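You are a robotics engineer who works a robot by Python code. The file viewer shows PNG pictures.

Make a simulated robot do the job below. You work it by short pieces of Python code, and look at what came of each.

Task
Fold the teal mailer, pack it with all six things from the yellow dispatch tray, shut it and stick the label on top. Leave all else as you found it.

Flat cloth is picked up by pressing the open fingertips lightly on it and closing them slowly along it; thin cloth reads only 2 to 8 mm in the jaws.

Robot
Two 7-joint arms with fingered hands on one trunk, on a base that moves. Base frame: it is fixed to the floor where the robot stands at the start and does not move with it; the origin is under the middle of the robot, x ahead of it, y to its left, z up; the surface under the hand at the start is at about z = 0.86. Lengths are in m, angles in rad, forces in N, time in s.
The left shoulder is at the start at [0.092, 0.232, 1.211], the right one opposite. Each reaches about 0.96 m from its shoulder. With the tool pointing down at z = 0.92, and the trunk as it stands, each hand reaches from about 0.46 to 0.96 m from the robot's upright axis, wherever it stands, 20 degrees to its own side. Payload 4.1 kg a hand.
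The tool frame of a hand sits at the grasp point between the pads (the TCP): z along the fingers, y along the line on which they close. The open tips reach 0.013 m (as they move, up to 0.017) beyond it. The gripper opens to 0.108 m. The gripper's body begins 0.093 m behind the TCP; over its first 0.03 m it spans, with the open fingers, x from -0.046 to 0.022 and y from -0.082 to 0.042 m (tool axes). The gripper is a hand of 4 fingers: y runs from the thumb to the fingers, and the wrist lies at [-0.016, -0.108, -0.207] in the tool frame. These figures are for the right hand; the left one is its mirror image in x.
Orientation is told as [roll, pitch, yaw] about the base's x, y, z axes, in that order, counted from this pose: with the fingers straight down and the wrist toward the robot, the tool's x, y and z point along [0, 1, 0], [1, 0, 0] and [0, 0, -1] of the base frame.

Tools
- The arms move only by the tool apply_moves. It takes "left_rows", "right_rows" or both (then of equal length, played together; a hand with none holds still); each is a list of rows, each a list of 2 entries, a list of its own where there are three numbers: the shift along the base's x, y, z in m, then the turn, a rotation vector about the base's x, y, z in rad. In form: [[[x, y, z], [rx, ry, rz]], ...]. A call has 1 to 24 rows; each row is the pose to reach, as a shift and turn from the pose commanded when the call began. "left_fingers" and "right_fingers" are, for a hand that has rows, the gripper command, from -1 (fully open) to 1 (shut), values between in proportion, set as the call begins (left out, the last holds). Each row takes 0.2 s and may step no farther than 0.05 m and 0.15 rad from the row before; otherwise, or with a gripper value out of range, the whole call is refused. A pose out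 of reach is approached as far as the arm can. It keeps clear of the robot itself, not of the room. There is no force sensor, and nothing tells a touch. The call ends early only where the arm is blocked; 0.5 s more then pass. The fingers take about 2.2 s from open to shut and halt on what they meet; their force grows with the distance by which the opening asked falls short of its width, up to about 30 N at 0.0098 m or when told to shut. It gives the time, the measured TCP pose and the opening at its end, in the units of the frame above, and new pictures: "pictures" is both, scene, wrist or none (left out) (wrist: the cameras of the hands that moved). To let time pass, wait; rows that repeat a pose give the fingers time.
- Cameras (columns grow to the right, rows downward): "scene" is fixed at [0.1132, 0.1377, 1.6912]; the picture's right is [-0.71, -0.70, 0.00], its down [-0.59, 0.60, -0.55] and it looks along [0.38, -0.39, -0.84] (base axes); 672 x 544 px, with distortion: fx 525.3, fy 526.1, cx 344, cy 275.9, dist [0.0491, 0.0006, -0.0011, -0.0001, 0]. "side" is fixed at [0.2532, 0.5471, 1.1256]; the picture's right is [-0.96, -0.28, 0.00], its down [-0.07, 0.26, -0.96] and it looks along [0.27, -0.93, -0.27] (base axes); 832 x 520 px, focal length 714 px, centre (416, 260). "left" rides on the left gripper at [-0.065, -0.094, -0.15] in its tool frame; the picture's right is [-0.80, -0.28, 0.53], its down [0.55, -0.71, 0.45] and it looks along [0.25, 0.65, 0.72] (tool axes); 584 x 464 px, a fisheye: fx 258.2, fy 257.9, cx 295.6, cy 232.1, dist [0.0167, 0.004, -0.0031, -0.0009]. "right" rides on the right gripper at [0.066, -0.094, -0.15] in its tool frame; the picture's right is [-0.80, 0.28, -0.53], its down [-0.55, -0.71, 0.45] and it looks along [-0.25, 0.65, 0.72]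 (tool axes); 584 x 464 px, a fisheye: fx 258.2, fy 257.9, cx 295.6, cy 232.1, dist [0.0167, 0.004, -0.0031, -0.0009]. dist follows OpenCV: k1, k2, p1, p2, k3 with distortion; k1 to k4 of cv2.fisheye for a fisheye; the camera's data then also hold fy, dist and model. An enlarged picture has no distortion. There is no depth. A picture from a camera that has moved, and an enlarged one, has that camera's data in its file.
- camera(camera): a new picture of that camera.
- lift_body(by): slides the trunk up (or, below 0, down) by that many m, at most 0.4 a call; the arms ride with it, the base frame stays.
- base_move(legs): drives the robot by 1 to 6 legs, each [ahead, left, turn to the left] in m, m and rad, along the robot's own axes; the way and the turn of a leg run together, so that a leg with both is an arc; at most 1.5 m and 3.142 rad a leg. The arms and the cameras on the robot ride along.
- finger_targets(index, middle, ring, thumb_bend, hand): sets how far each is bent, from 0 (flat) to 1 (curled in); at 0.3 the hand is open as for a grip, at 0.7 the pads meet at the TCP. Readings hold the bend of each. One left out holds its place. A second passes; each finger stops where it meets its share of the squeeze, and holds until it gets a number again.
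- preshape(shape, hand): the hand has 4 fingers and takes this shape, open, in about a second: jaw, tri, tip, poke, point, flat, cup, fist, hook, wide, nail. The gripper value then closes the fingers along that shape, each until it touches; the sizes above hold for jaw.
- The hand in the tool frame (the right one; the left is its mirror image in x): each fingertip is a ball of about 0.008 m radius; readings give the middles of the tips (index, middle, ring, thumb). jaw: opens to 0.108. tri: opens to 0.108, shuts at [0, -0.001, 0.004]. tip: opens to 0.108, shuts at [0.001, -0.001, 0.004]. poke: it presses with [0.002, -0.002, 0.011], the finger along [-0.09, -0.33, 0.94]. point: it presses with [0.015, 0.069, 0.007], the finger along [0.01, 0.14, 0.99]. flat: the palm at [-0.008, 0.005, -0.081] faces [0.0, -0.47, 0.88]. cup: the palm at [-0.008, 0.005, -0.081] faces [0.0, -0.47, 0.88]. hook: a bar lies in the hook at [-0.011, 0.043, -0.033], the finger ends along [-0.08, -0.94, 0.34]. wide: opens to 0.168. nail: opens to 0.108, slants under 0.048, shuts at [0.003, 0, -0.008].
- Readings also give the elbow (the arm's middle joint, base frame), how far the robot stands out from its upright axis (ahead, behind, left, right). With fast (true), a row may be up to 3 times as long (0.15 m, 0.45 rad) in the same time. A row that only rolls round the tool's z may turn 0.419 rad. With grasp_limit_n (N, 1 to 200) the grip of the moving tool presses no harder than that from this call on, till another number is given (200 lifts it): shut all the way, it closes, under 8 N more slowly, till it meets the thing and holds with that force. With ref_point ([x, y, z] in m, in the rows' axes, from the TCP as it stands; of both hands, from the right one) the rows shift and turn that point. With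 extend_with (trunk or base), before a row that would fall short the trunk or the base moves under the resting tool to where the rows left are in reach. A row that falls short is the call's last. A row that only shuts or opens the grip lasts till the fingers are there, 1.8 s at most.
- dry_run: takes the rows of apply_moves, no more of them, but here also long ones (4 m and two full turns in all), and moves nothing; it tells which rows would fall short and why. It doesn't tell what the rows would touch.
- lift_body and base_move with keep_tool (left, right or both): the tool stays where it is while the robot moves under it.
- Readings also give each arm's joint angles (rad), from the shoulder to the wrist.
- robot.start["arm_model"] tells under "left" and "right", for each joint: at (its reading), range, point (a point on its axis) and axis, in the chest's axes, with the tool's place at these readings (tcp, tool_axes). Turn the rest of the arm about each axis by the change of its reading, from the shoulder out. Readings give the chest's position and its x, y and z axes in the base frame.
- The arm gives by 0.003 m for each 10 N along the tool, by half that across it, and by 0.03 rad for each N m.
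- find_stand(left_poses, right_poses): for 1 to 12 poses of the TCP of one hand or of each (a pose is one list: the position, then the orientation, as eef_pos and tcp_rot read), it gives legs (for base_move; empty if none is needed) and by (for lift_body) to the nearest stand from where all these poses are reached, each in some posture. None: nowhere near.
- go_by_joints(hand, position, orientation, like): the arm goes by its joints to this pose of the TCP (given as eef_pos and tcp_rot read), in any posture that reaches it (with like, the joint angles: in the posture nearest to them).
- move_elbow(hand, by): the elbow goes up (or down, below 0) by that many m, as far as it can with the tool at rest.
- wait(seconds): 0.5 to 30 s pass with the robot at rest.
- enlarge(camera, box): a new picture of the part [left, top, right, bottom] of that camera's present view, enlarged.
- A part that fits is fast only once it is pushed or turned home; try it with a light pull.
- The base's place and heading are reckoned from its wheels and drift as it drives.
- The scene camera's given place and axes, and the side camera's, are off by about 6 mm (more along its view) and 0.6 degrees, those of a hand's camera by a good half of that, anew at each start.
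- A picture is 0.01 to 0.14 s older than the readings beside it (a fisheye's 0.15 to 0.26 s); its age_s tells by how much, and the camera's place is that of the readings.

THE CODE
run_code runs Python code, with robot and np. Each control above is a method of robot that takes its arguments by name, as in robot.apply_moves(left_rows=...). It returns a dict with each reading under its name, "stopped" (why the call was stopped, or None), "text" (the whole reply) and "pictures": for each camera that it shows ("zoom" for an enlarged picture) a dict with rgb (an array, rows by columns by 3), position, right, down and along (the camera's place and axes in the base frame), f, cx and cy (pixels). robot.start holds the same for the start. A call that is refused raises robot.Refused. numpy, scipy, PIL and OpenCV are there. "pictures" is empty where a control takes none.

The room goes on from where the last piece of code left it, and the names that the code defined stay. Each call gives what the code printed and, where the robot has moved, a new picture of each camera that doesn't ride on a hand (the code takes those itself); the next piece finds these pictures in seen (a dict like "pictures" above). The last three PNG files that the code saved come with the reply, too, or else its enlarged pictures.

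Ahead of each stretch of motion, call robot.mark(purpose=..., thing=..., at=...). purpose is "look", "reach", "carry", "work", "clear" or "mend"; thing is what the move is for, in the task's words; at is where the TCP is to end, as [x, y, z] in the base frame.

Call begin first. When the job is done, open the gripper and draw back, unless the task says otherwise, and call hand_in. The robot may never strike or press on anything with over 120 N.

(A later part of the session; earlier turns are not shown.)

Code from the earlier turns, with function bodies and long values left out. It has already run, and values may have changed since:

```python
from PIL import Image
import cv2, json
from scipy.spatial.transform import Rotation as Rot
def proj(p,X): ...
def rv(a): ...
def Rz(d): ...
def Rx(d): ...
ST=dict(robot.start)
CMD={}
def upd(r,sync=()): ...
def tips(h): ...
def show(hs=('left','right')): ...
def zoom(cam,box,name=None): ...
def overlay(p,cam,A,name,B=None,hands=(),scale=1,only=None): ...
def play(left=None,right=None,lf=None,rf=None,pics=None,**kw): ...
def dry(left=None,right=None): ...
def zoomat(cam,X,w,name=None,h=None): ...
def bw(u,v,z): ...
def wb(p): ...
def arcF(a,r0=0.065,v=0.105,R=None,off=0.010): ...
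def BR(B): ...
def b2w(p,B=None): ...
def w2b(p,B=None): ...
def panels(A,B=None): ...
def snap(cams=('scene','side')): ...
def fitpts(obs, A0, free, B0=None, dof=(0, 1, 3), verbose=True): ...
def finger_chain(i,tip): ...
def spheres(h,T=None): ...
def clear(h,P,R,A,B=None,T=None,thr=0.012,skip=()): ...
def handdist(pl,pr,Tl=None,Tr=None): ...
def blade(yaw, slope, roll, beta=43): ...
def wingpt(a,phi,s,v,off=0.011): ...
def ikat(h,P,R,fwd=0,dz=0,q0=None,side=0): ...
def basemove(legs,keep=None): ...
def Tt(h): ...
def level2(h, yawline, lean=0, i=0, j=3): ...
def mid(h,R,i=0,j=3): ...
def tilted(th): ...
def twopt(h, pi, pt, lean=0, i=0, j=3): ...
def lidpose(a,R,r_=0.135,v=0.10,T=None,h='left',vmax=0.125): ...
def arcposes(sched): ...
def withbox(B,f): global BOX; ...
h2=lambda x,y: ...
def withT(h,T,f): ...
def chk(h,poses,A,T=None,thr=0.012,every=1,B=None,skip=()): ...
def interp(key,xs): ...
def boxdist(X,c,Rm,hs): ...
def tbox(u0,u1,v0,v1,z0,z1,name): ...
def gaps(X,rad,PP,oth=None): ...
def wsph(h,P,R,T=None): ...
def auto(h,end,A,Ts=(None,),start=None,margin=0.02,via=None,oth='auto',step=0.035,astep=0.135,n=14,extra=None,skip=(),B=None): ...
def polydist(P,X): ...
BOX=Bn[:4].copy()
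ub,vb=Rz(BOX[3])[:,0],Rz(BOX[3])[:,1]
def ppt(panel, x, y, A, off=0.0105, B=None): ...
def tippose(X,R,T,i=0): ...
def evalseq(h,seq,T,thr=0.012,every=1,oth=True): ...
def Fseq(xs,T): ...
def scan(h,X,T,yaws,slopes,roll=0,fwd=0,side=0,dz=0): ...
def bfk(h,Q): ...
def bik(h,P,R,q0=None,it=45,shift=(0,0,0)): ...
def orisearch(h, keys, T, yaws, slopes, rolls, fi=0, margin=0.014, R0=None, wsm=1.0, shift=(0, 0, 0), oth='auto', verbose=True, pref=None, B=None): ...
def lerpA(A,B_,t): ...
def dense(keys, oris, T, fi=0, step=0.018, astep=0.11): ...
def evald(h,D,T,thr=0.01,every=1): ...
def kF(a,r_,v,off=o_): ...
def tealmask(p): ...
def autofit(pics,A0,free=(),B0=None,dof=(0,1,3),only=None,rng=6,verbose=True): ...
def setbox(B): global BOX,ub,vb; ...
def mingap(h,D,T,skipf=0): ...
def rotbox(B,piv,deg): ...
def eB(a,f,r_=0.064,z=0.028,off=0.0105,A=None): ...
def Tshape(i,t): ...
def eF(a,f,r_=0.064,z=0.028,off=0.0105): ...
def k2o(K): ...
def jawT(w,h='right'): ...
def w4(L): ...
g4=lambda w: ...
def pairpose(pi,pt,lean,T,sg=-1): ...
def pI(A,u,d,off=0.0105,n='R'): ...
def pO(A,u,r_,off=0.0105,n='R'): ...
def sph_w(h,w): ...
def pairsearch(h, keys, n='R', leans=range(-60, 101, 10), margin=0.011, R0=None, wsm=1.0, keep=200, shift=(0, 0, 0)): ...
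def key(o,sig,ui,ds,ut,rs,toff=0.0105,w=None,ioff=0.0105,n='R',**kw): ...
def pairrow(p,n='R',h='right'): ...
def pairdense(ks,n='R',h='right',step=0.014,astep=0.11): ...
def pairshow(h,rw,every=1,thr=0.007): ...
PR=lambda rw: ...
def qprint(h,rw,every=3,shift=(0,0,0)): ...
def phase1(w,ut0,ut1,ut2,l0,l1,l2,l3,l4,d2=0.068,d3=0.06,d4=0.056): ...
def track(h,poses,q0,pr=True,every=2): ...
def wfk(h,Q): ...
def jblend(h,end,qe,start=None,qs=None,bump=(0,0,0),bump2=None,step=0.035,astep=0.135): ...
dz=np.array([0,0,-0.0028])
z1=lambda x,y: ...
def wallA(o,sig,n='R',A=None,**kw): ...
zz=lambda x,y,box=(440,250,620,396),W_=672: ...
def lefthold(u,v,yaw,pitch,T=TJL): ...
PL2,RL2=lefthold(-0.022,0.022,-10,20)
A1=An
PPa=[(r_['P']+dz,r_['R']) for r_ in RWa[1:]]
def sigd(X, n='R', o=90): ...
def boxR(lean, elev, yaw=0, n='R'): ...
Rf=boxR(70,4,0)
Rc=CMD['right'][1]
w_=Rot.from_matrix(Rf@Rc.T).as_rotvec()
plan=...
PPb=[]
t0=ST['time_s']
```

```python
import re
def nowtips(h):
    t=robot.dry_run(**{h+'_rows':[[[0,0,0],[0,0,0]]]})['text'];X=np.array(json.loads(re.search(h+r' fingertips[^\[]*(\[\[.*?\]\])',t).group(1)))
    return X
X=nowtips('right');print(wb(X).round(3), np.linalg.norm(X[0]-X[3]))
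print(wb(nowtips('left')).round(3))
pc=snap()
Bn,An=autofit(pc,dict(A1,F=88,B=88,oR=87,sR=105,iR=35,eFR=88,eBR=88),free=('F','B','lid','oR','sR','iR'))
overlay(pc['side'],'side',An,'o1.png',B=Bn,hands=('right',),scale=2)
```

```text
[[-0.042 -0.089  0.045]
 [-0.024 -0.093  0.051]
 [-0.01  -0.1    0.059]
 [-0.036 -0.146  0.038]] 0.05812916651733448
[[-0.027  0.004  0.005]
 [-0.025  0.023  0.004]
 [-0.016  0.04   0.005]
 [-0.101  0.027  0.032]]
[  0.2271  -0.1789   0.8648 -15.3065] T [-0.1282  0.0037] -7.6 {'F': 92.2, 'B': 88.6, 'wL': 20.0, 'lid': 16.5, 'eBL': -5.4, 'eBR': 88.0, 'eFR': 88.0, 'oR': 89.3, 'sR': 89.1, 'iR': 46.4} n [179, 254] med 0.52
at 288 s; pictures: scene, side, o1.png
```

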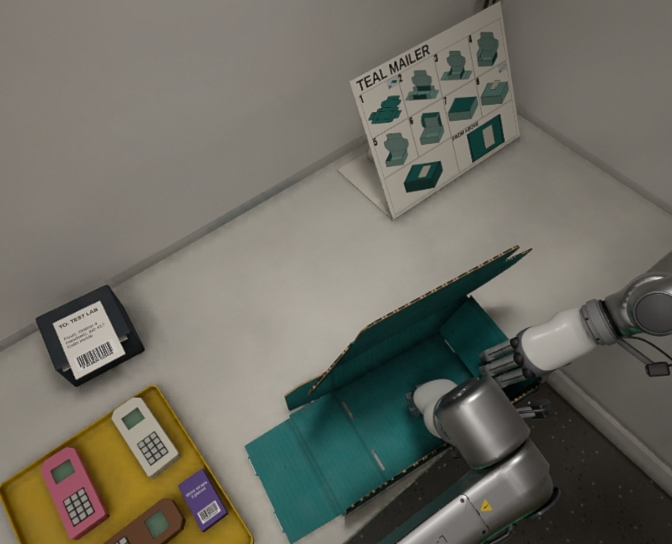

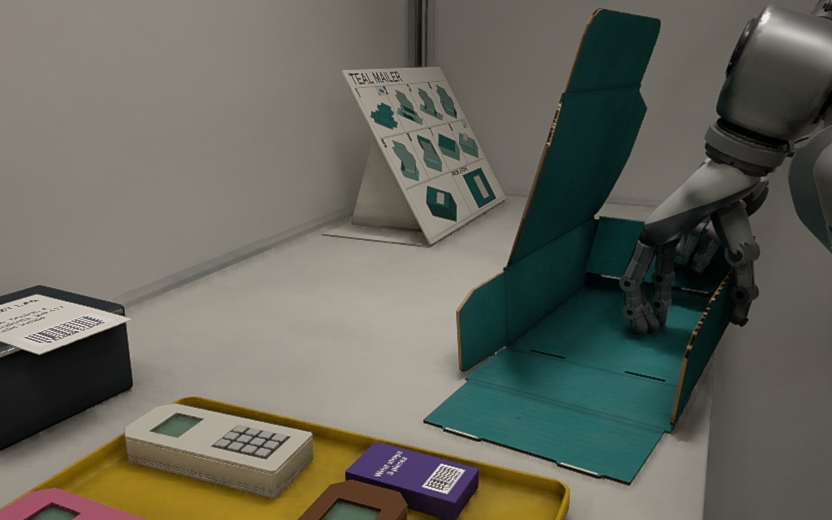

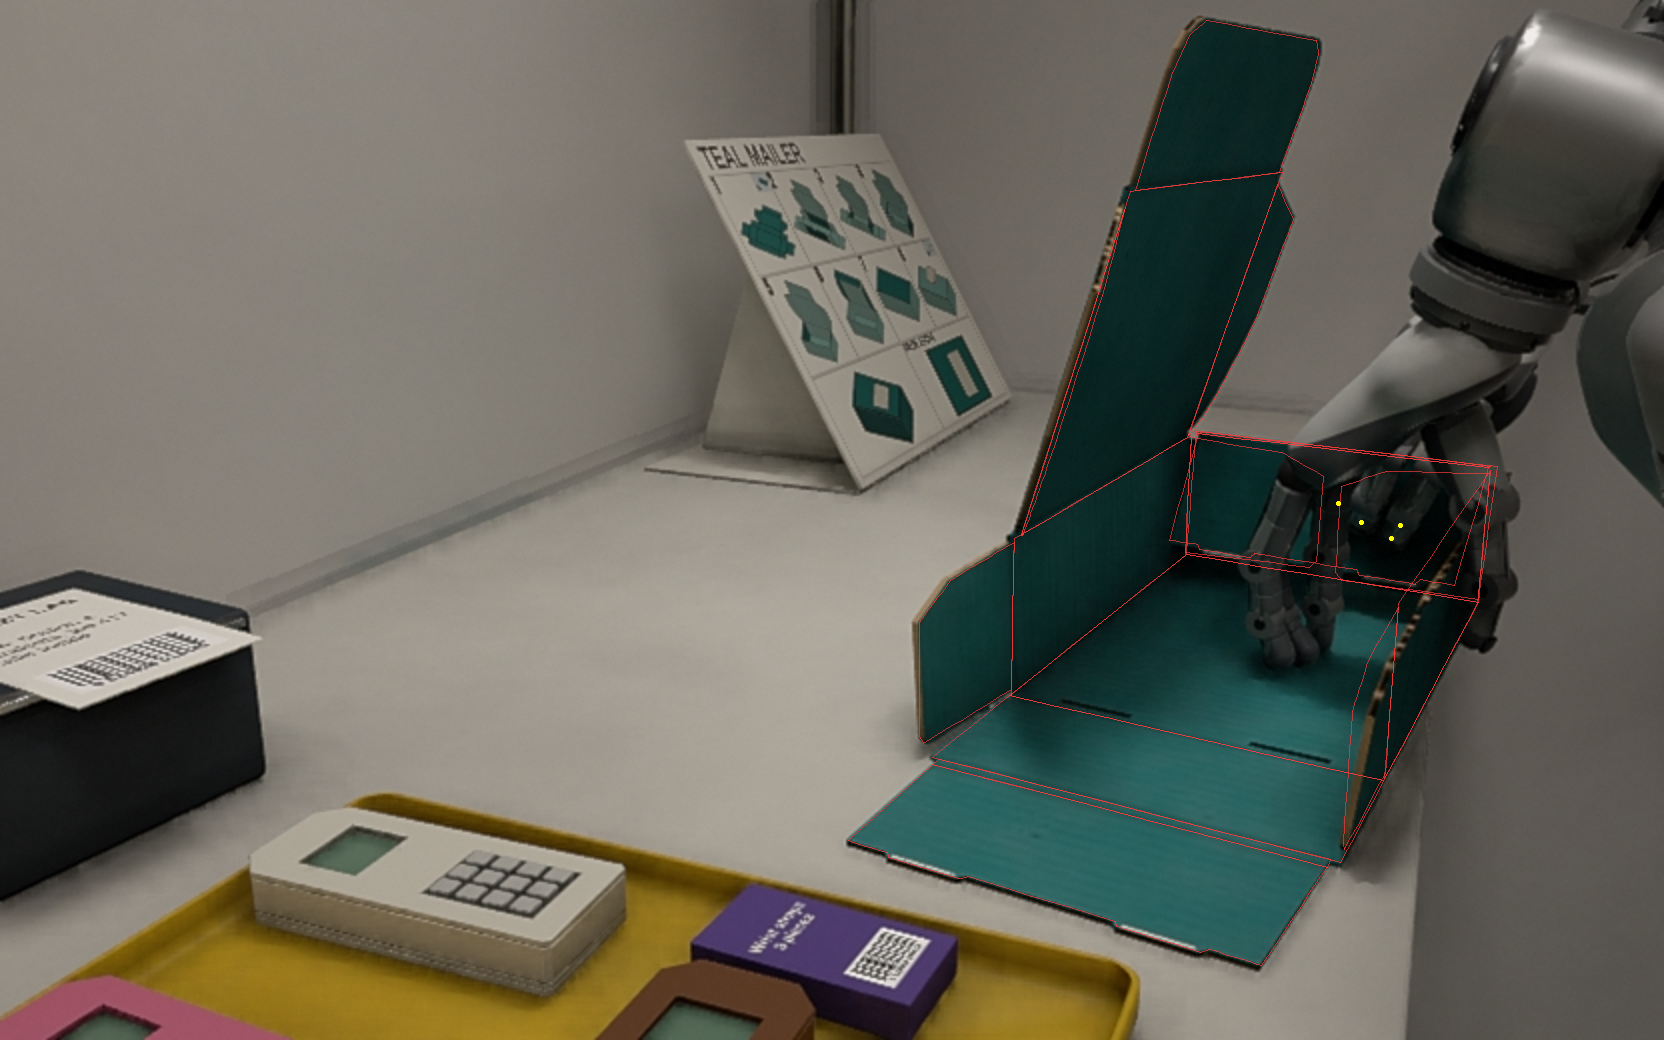

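```python
setbox(Bn);A1=An
robot.mark(purpose='work',thing='inner right wall of the teal mailer',at=[float(a) for a in PPb[5][0]])
print(wb(PPb[5][0]))
t0=ST['time_s'];r=play(right=PPb[3:]+[PPb[5]]*3,rf=1,grasp_limit_n=200);print(ST['time_s']-t0)
show();print(wb(tips('right')).round(3));print(wb(nowtips('right')).round(3))
zl=zoom('left',[200,60,480,280],'zl.png')
zr=zoom('right',[130,130,410,400],'zr.png')
zs=zoom('side',[570,195,760,330],'zs.png')
```

```text
[-0.0361 -0.1301  0.036 ]
2.5
left pos [0.1553, -0.1383, 0.8947] rot [ -2.8  18.1 -25.3] open 0.0592 fingers [0.31, 0.32, 0.3, 0.41] q [1.161, 0.377, -1.18, 1.934, 0.923, -1.614, 1.346] elbow [0.111, 0.2395, 1.064]
   err mm [-0.6 -2.4  6.5] deg [-0.6 -1.8  0.1]
right pos [0.1582, -0.2939, 0.8961] rot [-20.   -4.2  74.7] open 0.0249 jaw [0.6, 0.61, 0.63, 0.62] q [1.944, 1.248, -2.386, 2.18, 2.681, 0.051, -1.515] elbow [-0.0887, -0.5181, 1.3605]
   err mm [0.3 0.9 0.1] deg [ 0.2 -0.1  0.1]
[[-0.043 -0.107  0.031]
 [-0.026 -0.109  0.037]
 [-0.01  -0.111  0.046]
 [-0.036 -0.144  0.033]]
[[-0.043 -0.108  0.031]
 [-0.026 -0.11   0.037]
 [-0.011 -0.113  0.047]
 [-0.035 -0.144  0.033]]
at 290 s; pictures: scene, side, zl.png, zr.png, zs.png
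```

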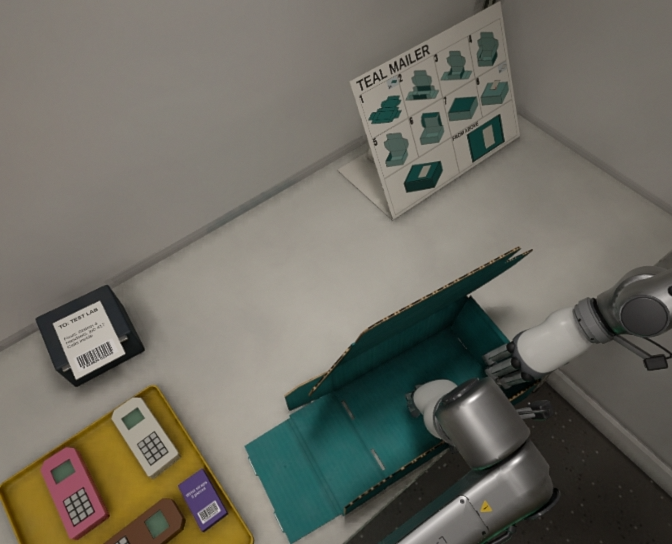

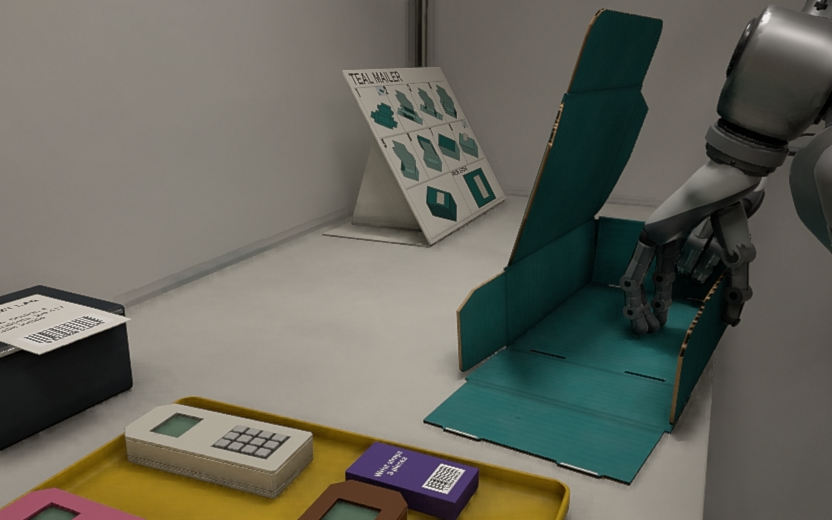

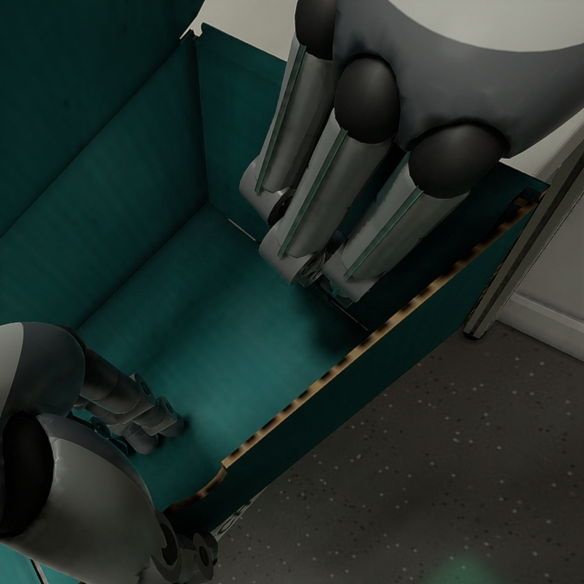

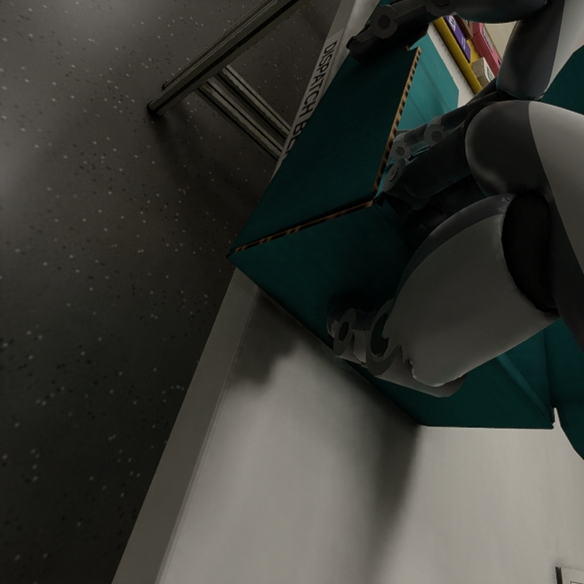

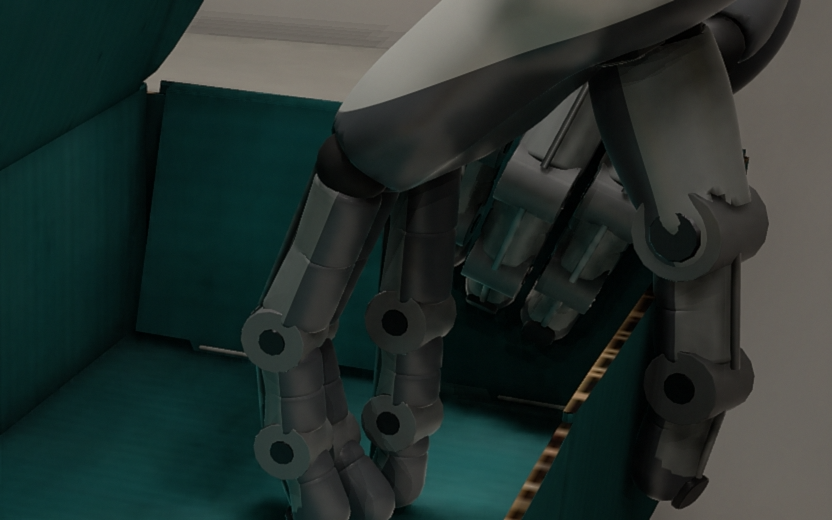

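```python
print(wb(nowtips('right')).round(4))
def bright(p,name,g=0.55,sc=1):
    a=(p['rgb'].astype(float)/255)**g;I=Image.fromarray((np.clip(a*1.15,0,1)*255).astype(np.uint8))
    if sc!=1:I=I.resize((I.width*sc,I.height*sc),Image.BICUBIC)
    I.save(name)
zl=zoom('left',[285,145,395,232]);bright(zl,'zl.png',sc=2)
zs=zoom('side',[590,240,729,327]);bright(zs,'zs.png')
zc_=zoom('scene',[430,285,550,382]);bright(zc_,'zc.png')
pc=snap()
Bn,An=autofit(pc,dict(A1,sR=90,iR=78),free=('F','B','lid','oR'))
```

```text
[[-0.043  -0.1083  0.031 ]
 [-0.026  -0.1099  0.037 ]
 [-0.0107 -0.1129  0.047 ]
 [-0.0355 -0.1436  0.033 ]]
[  0.2271  -0.179    0.8648 -15.3095] T [-0.1282  0.0036] -7.7 {'F': 97.1, 'B': 89.1, 'wL': 20.0, 'lid': 16.4, 'eBL': -5.4, 'eBR': 88.0, 'eFR': 88.0, 'oR': 89.9, 'sR': 90.0, 'iR': 78.0} n [176, 247] med 0.5
at 290 s; pictures: scene, side, zl.png, zs.png, zc.png
```

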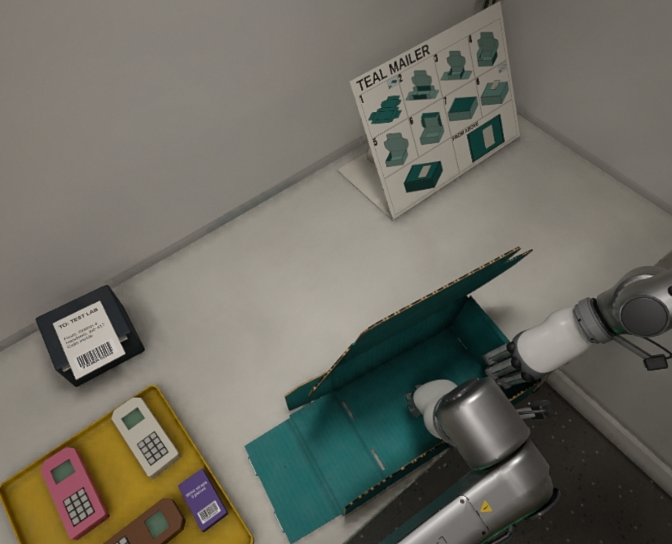

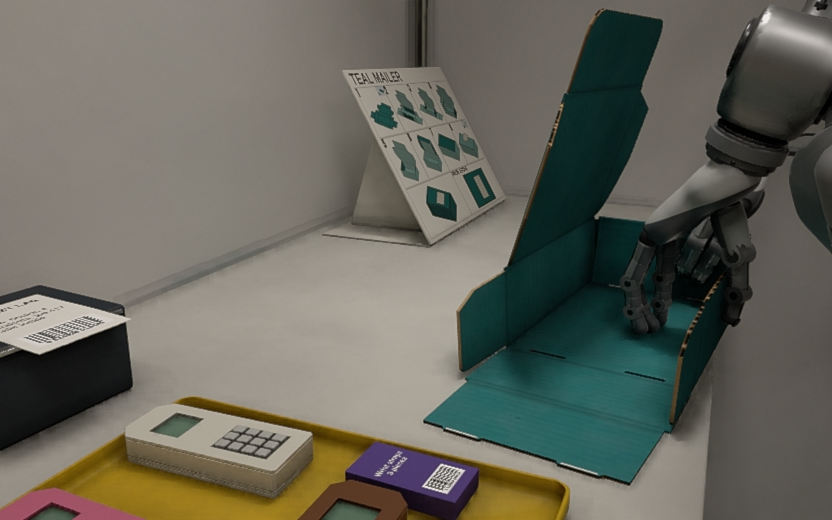

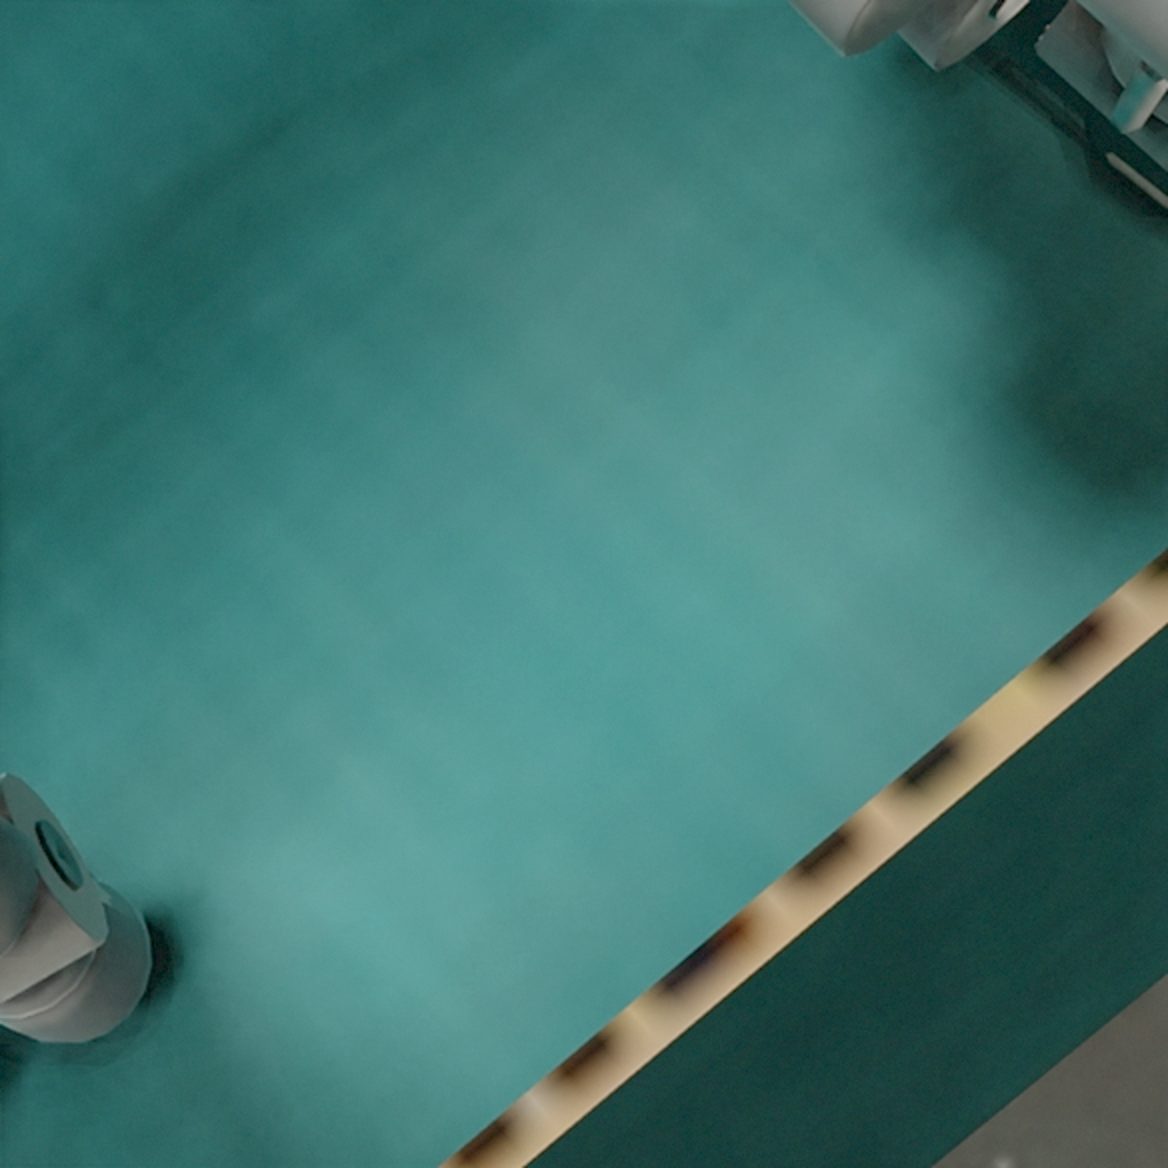

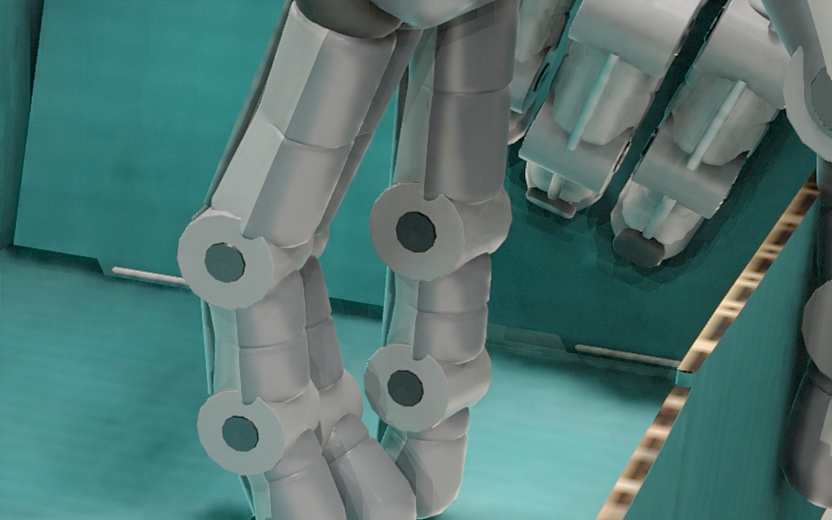

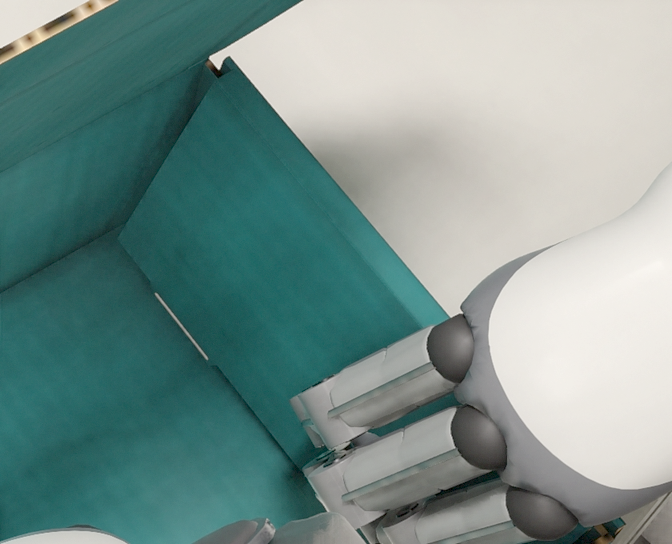

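```python
robot.mark(purpose='clear',thing='front wall of the teal mailer',at=[float(a) for a in PL2])
r=upd(robot.finger_targets(thumb_bend=0.45,hand='left'))
show();print(wb(tips('right')).round(4));print(wb(nowtips('right')).round(4))
zl=zoom('left',[200,60,480,280]);bright(zl,'zl.png')
zs=zoom('side',[590,240,729,327]);bright(zs,'zs.png')
zc_=zoom('scene',[430,285,550,382]);bright(zc_,'zc.png')
```

```text
left pos [0.1559, -0.1387, 0.8946] rot [ -2.8  18.1 -25.3] open 0.0784 fingers [0.31, 0.32, 0.3, 0.45] q [1.162, 0.375, -1.18, 1.932, 0.923, -1.614, 1.344] elbow [0.111, 0.2395, 1.064]
   err mm [ 0.  -2.8  6.4] deg [-0.6 -1.8  0.1]
right pos [0.1583, -0.2943, 0.8967] rot [-20.   -4.4  74.7] open 0.0213 jaw [0.63, 0.64, 0.64, 0.63] q [1.944, 1.25, -2.384, 2.182, 2.679, 0.049, -1.517] elbow [-0.0915, -0.5161, 1.3648]
   err mm [0.4 0.5 0.7] deg [ 0.3 -0.1  0.1]
[[-0.0428 -0.1111  0.0315]
 [-0.0254 -0.1118  0.0377]
 [-0.0109 -0.1152  0.0482]
 [-0.0361 -0.1422  0.0352]]
[[-0.0434 -0.1146  0.031 ]
 [-0.0257 -0.115   0.038 ]
 [-0.0108 -0.1161  0.047 ]
 [-0.036  -0.1416  0.034 ]]
at 292 s; pictures: scene, side, zl.png, zs.png, zc.png
```

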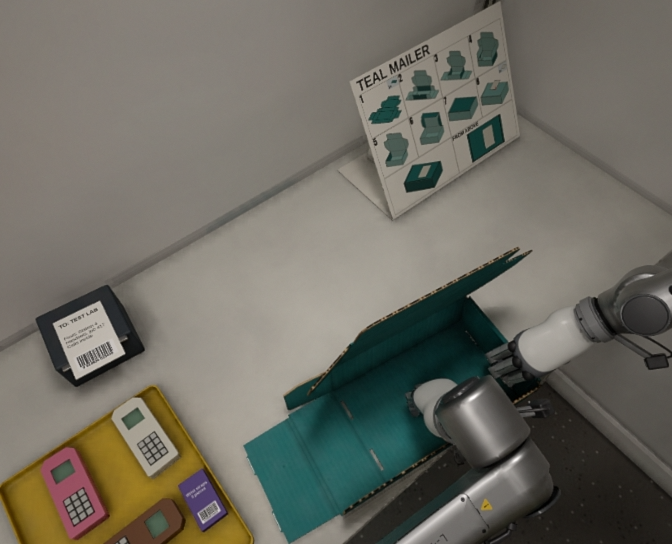

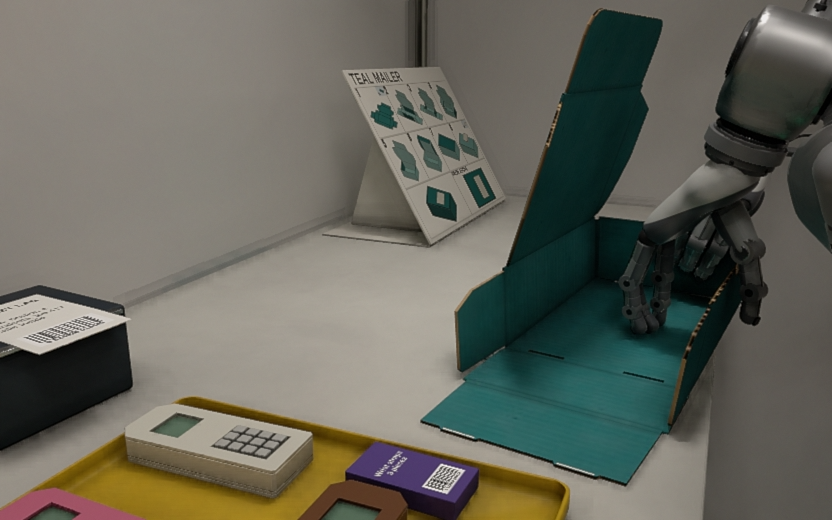

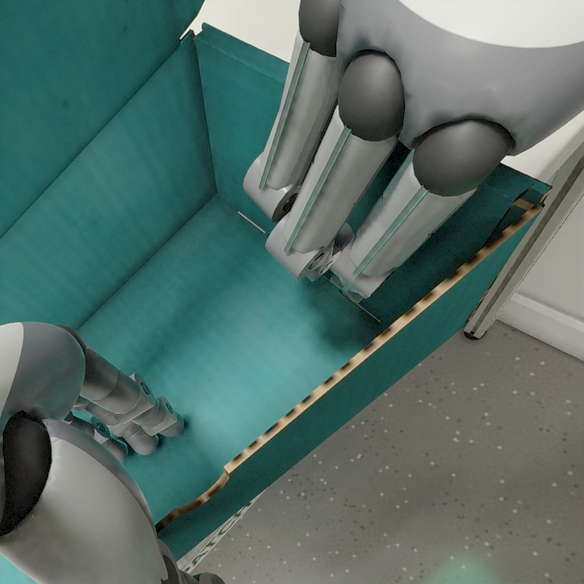

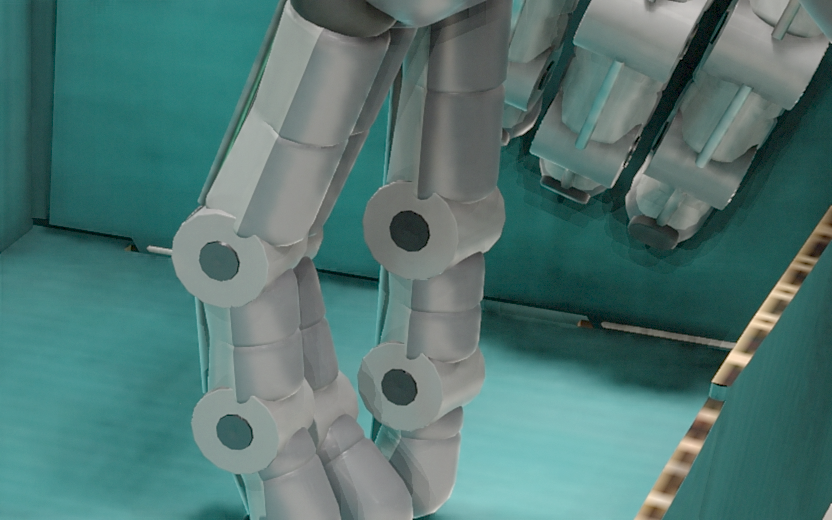

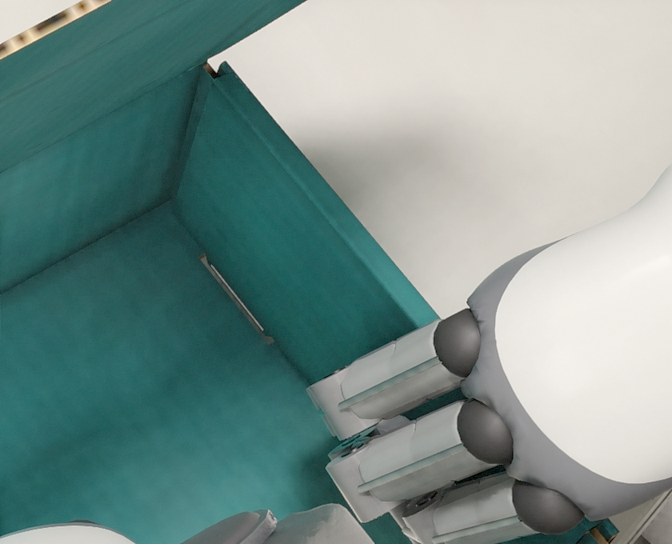

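```python
print(wb(nowtips('right')).round(4))
pc=snap()
Bn,An=autofit(pc,dict(A1,sR=90,iR=90,oR=90),free=('F','B','lid','oR'))
setbox(Bn);A1=An
z1=zoomat('scene',bw(0.0446,-0.125,0.003),40);bright(z1,'z1.png')
z2=zoomat('side',bw(0.05,-0.125,0.003),50);bright(z2,'z2.png')
pl_=snap(('left',))['left'];c=proj(pl_,bw(0.0446,-0.125,0.003))[0];z3=zoom('left',[c[0]-20,c[1]-20,c[0]+20,c[1]+20]);bright(z3,'z3.png')
```

```text
[[-0.0433 -0.1188  0.032 ]
 [-0.0268 -0.1184  0.038 ]
 [-0.0106 -0.1171  0.047 ]
 [-0.037  -0.1378  0.035 ]]
[  0.2274  -0.1775   0.8648 -15.69  ] T [-0.128   0.0052] -8.0 {'F': 93.2, 'B': 88.7, 'wL': 20.0, 'lid': 16.9, 'eBL': -5.4, 'eBR': 88.0, 'eFR': 88.0, 'oR': 90.8, 'sR': 90.0, 'iR': 90.0} n [172, 270] med 0.48
at 292 s; pictures: scene, side, z1.png, z2.png, z3.png
```

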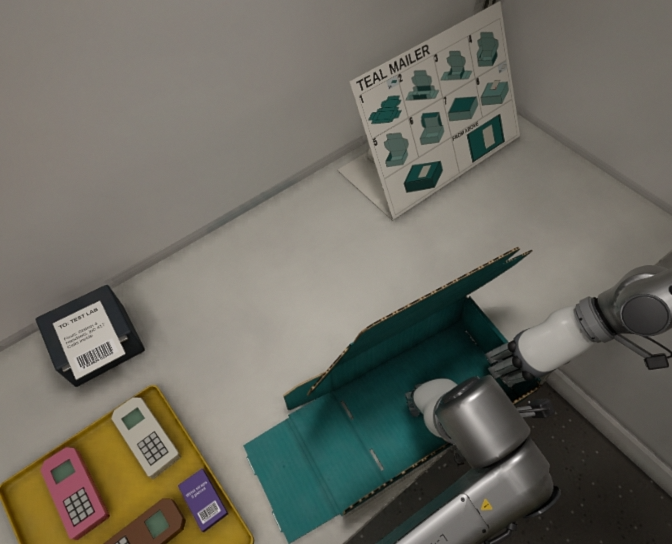

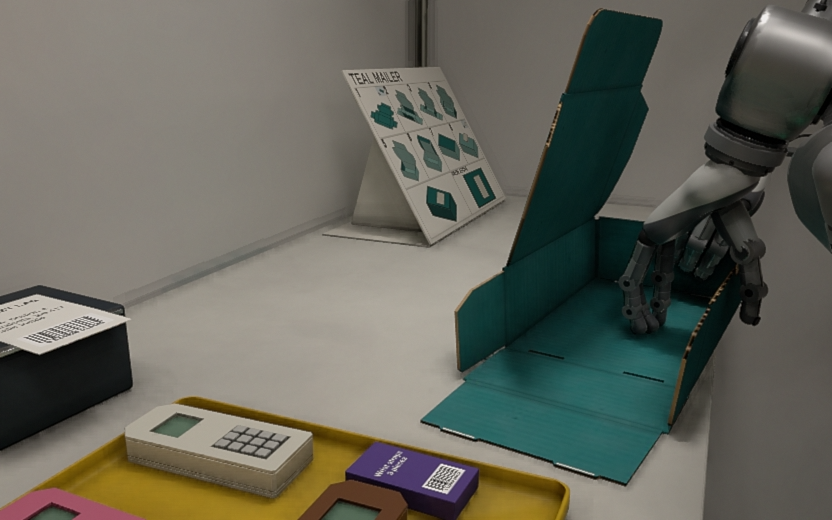

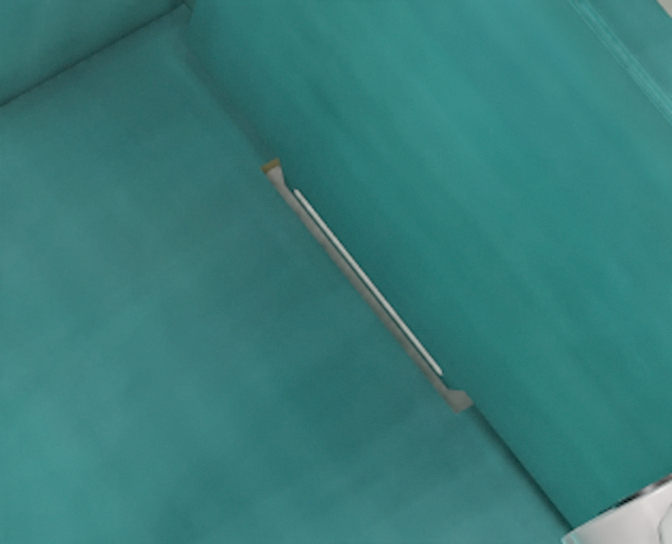

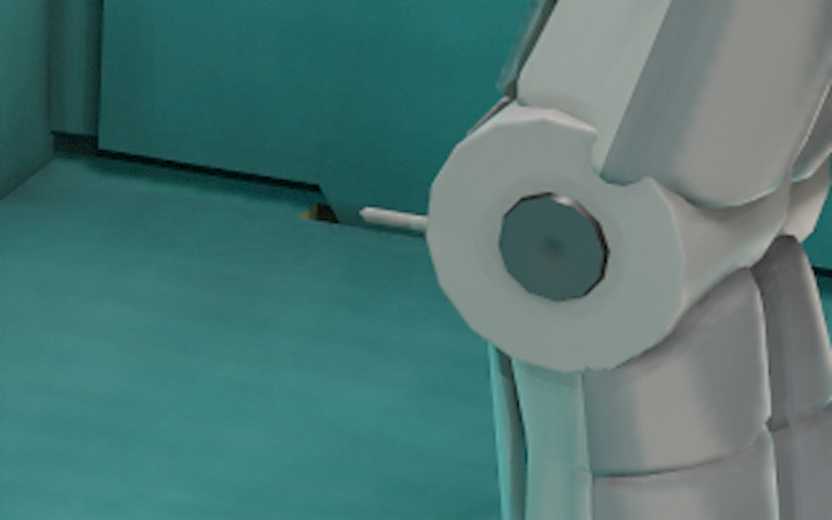

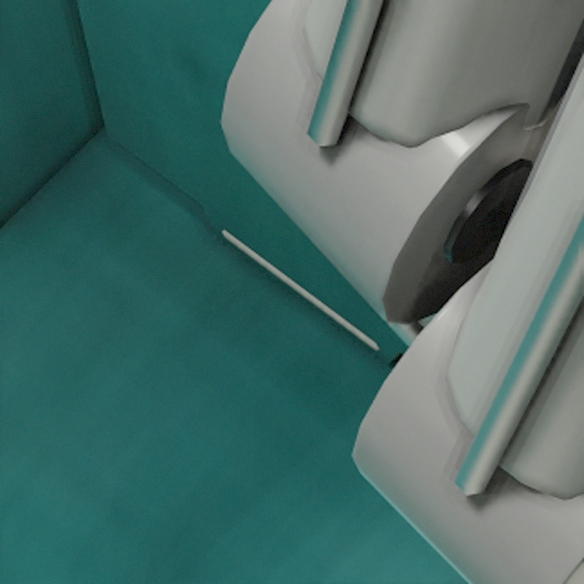

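```python
print(r['text'][-700:])
Pr,Rr=CMD['right'];Xth=wb(tips('right'))[3]
def rotabout(P,R,X,W): return X+W@(P-X),W@R
pz=[rotabout(Pr-[0,0,d_],Rr,Pr-[0,0,d_],rv(ub*np.radians(-a_))) for d_,a_ in((0.004,2.5),(0.008,5))]
robot.mark(purpose='work',thing='tabs of the right wall',at=[float(a) for a in pz[-1][0]])
r=play(right=pz);print(r['text'][-300:])
show(('right',));print(wb(tips('right')).round(4))
z1=zoomat('scene',bw(0.0446,-0.125,0.003),40);bright(z1,'z1.png')
z2=zoomat('side',bw(0.05,-0.125,0.003),50);bright(z2,'z2.png')
zs=zoom('side',[590,240,729,327]);bright(zs,'zs.png')
```

```text
1.344]
left_elbow: [0.111, 0.2395, 1.064]
right_eef_pos: [0.1583, -0.2943, 0.8967]
right_tcp_rot: [-0.349, -0.076, 1.304]
right_opening: 0.0213
right_shape: jaw
right_bend: [0.63, 0.64, 0.64, 0.63]
right_fingertips: [[0.0087, 0.0179, 0.0038], [-0.0098, 0.0177, 0.0039], [-0.027, 0.0151, -0.0012], [0.0004, -0.0128, 0.0004]]
right_joint angles: [1.944, 1.25, -2.384, 2.182, 2.679, 0.049, -1.517]
right_elbow: [-0.0915, -0.5161, 1.3648]
trunk travel left (down, up): [-0.693, 0.247]
robot x, y, heading: [-0.3621, 0.0134, -0.103]
stands out: [0.621, 0.289, 0.339, 0.582]
chest position: [-0.3575, 0.0091, 1.1856]
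chest axes: [[0.9948, -0.1018, -0.002], [0.1018, 0.9948, 0.0008], [0.0019, -0.001, 1.0]]
t the tool's z of: [0.524, -2.094]
trunk travel left (down, up): [-0.693, 0.247]
robot x, y, heading: [-0.3621, 0.0134, -0.105]
stands out: [0.621, 0.289, 0.339, 0.54]
chest position: [-0.3585, 0.0086, 1.1868]
chest axes: [[0.9948, -0.1019, -0.0008], [0.1019, 0.9948, 0.0007], [0.0007, -0.0008, 1.0]]
right pos [0.1575, -0.2963, 0.8956] rot [-20.3   0.8  74.6] open 0.0129 jaw [0.7, 0.69, 0.69, 0.65] q [2.039, 1.126, -2.51, 2.189, 2.677, 0.119, -1.454] elbow [-0.0657, -0.4802, 1.3921]
   err mm [-0.4 -1.5  7.6] deg [ 0.1 -0.4 -0. ]
[[-0.0431 -0.124   0.0303]
 [-0.026  -0.122   0.0367]
 [-0.0102 -0.1213  0.0464]
 [-0.0356 -0.142   0.0342]]
at 293 s; pictures: scene, side, z1.png, z2.png, zs.png
```

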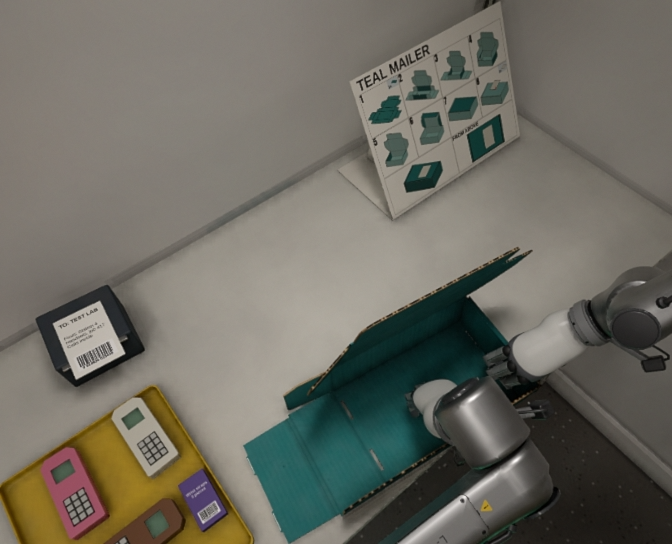

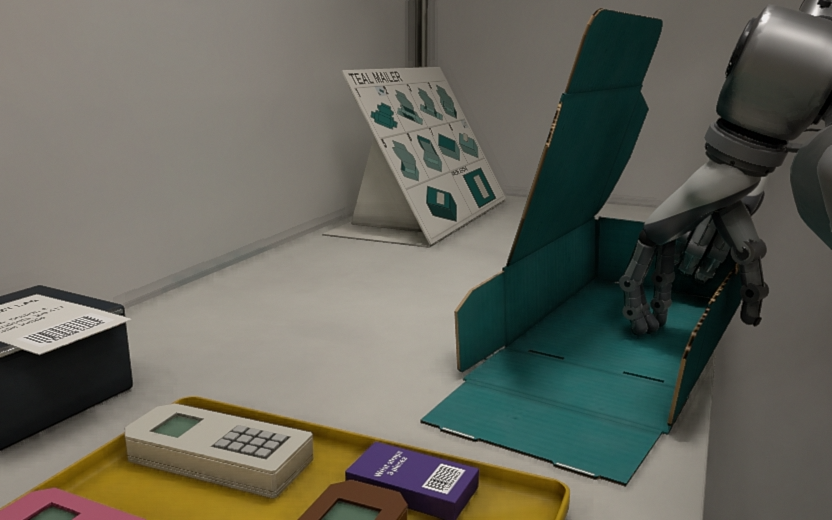

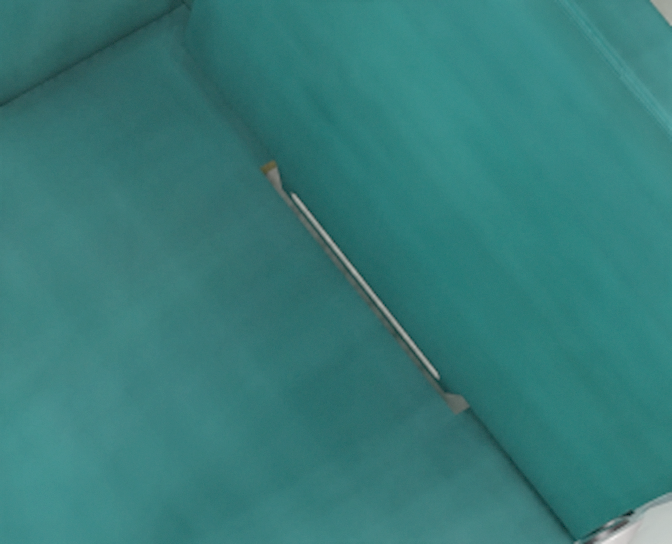

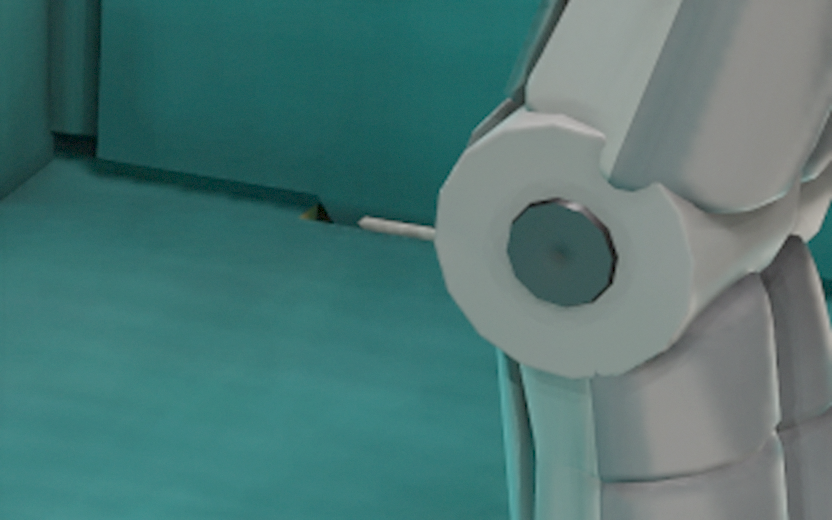

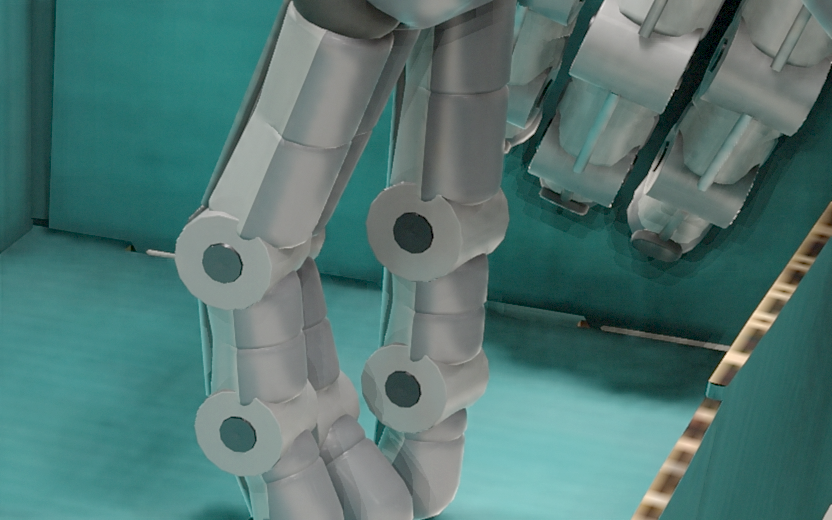

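```python
pr_=snap(('right',))['right'];c=proj(pr_,bw(-0.083,-0.130,0.082))[0];print(c)
z3=zoom('right',[c[0]-25,c[1]-25,c[0]+25,c[1]+25]);bright(z3,'z3.png',g=0.4)
z2=zoomat('side',bw(-0.04,-0.125,0.003),60);bright(z2,'z2.png',g=0.45)
z1=zoomat('scene',bw(0.08,-0.13,0.08),30);bright(z1,'z1.png')
```

```text
[311.2079 215.3616]
at 293 s; pictures: z3.png, z2.png, z1.png
```

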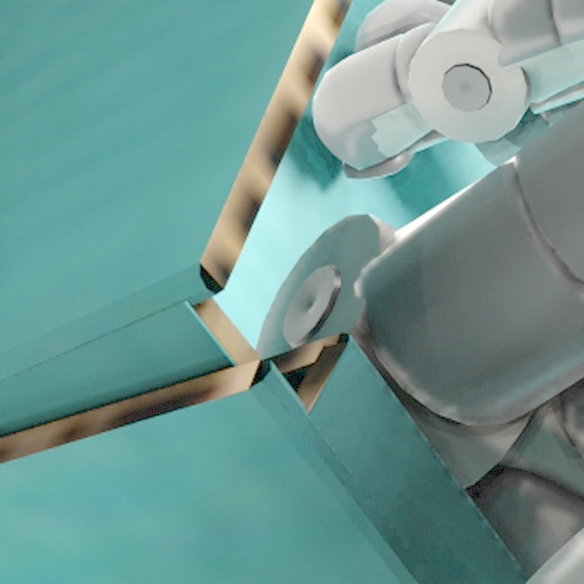

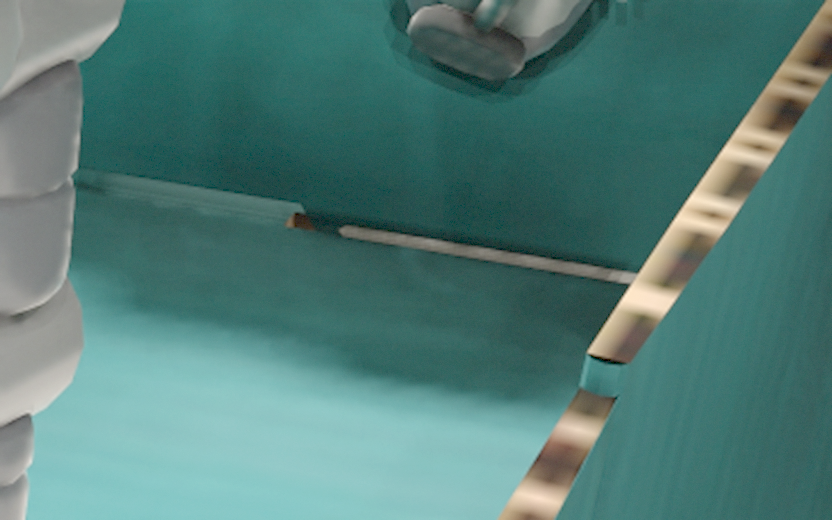

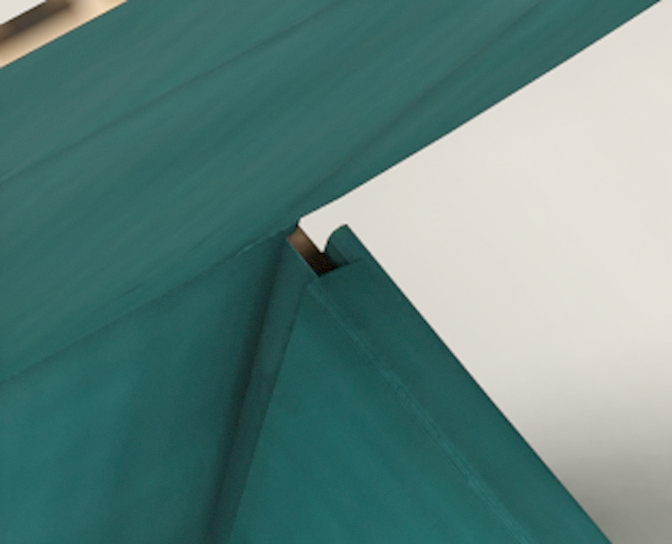

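```python
Pr2,Rr2=CMD['right']
robot.mark(purpose='work',thing='tabs of the right wall',at=[float(a) for a in Pr2-[0,0,0.006]])
r=play(right=[(Pr2-[0,0,0.006],Rr2)])
show(('right',));print(wb(tips('right')).round(4))
z2=zoomat('side',bw(0.05,-0.125,0.003),50);bright(z2,'z2.png')
z3=zoomat('side',bw(-0.04,-0.125,0.003),60);bright(z3,'z3.png',g=0.45)
```

```text
right pos [0.1571, -0.295, 0.8941] rot [-20.5   0.7  74.7] open 0.0127 jaw [0.7, 0.7, 0.69, 0.65] q [2.032, 1.122, -2.506, 2.187, 2.672, 0.124, -1.452] elbow [-0.0588, -0.4804, 1.3901]
   err mm [-0.8 -0.2 12.1] deg [ 0.1 -0.6  0. ]
[[-0.0439 -0.1229  0.0288]
 [-0.0268 -0.1208  0.0353]
 [-0.0107 -0.121   0.0447]
 [-0.0364 -0.1409  0.0326]]
at 293 s; pictures: scene, side, z2.png, z3.png
```

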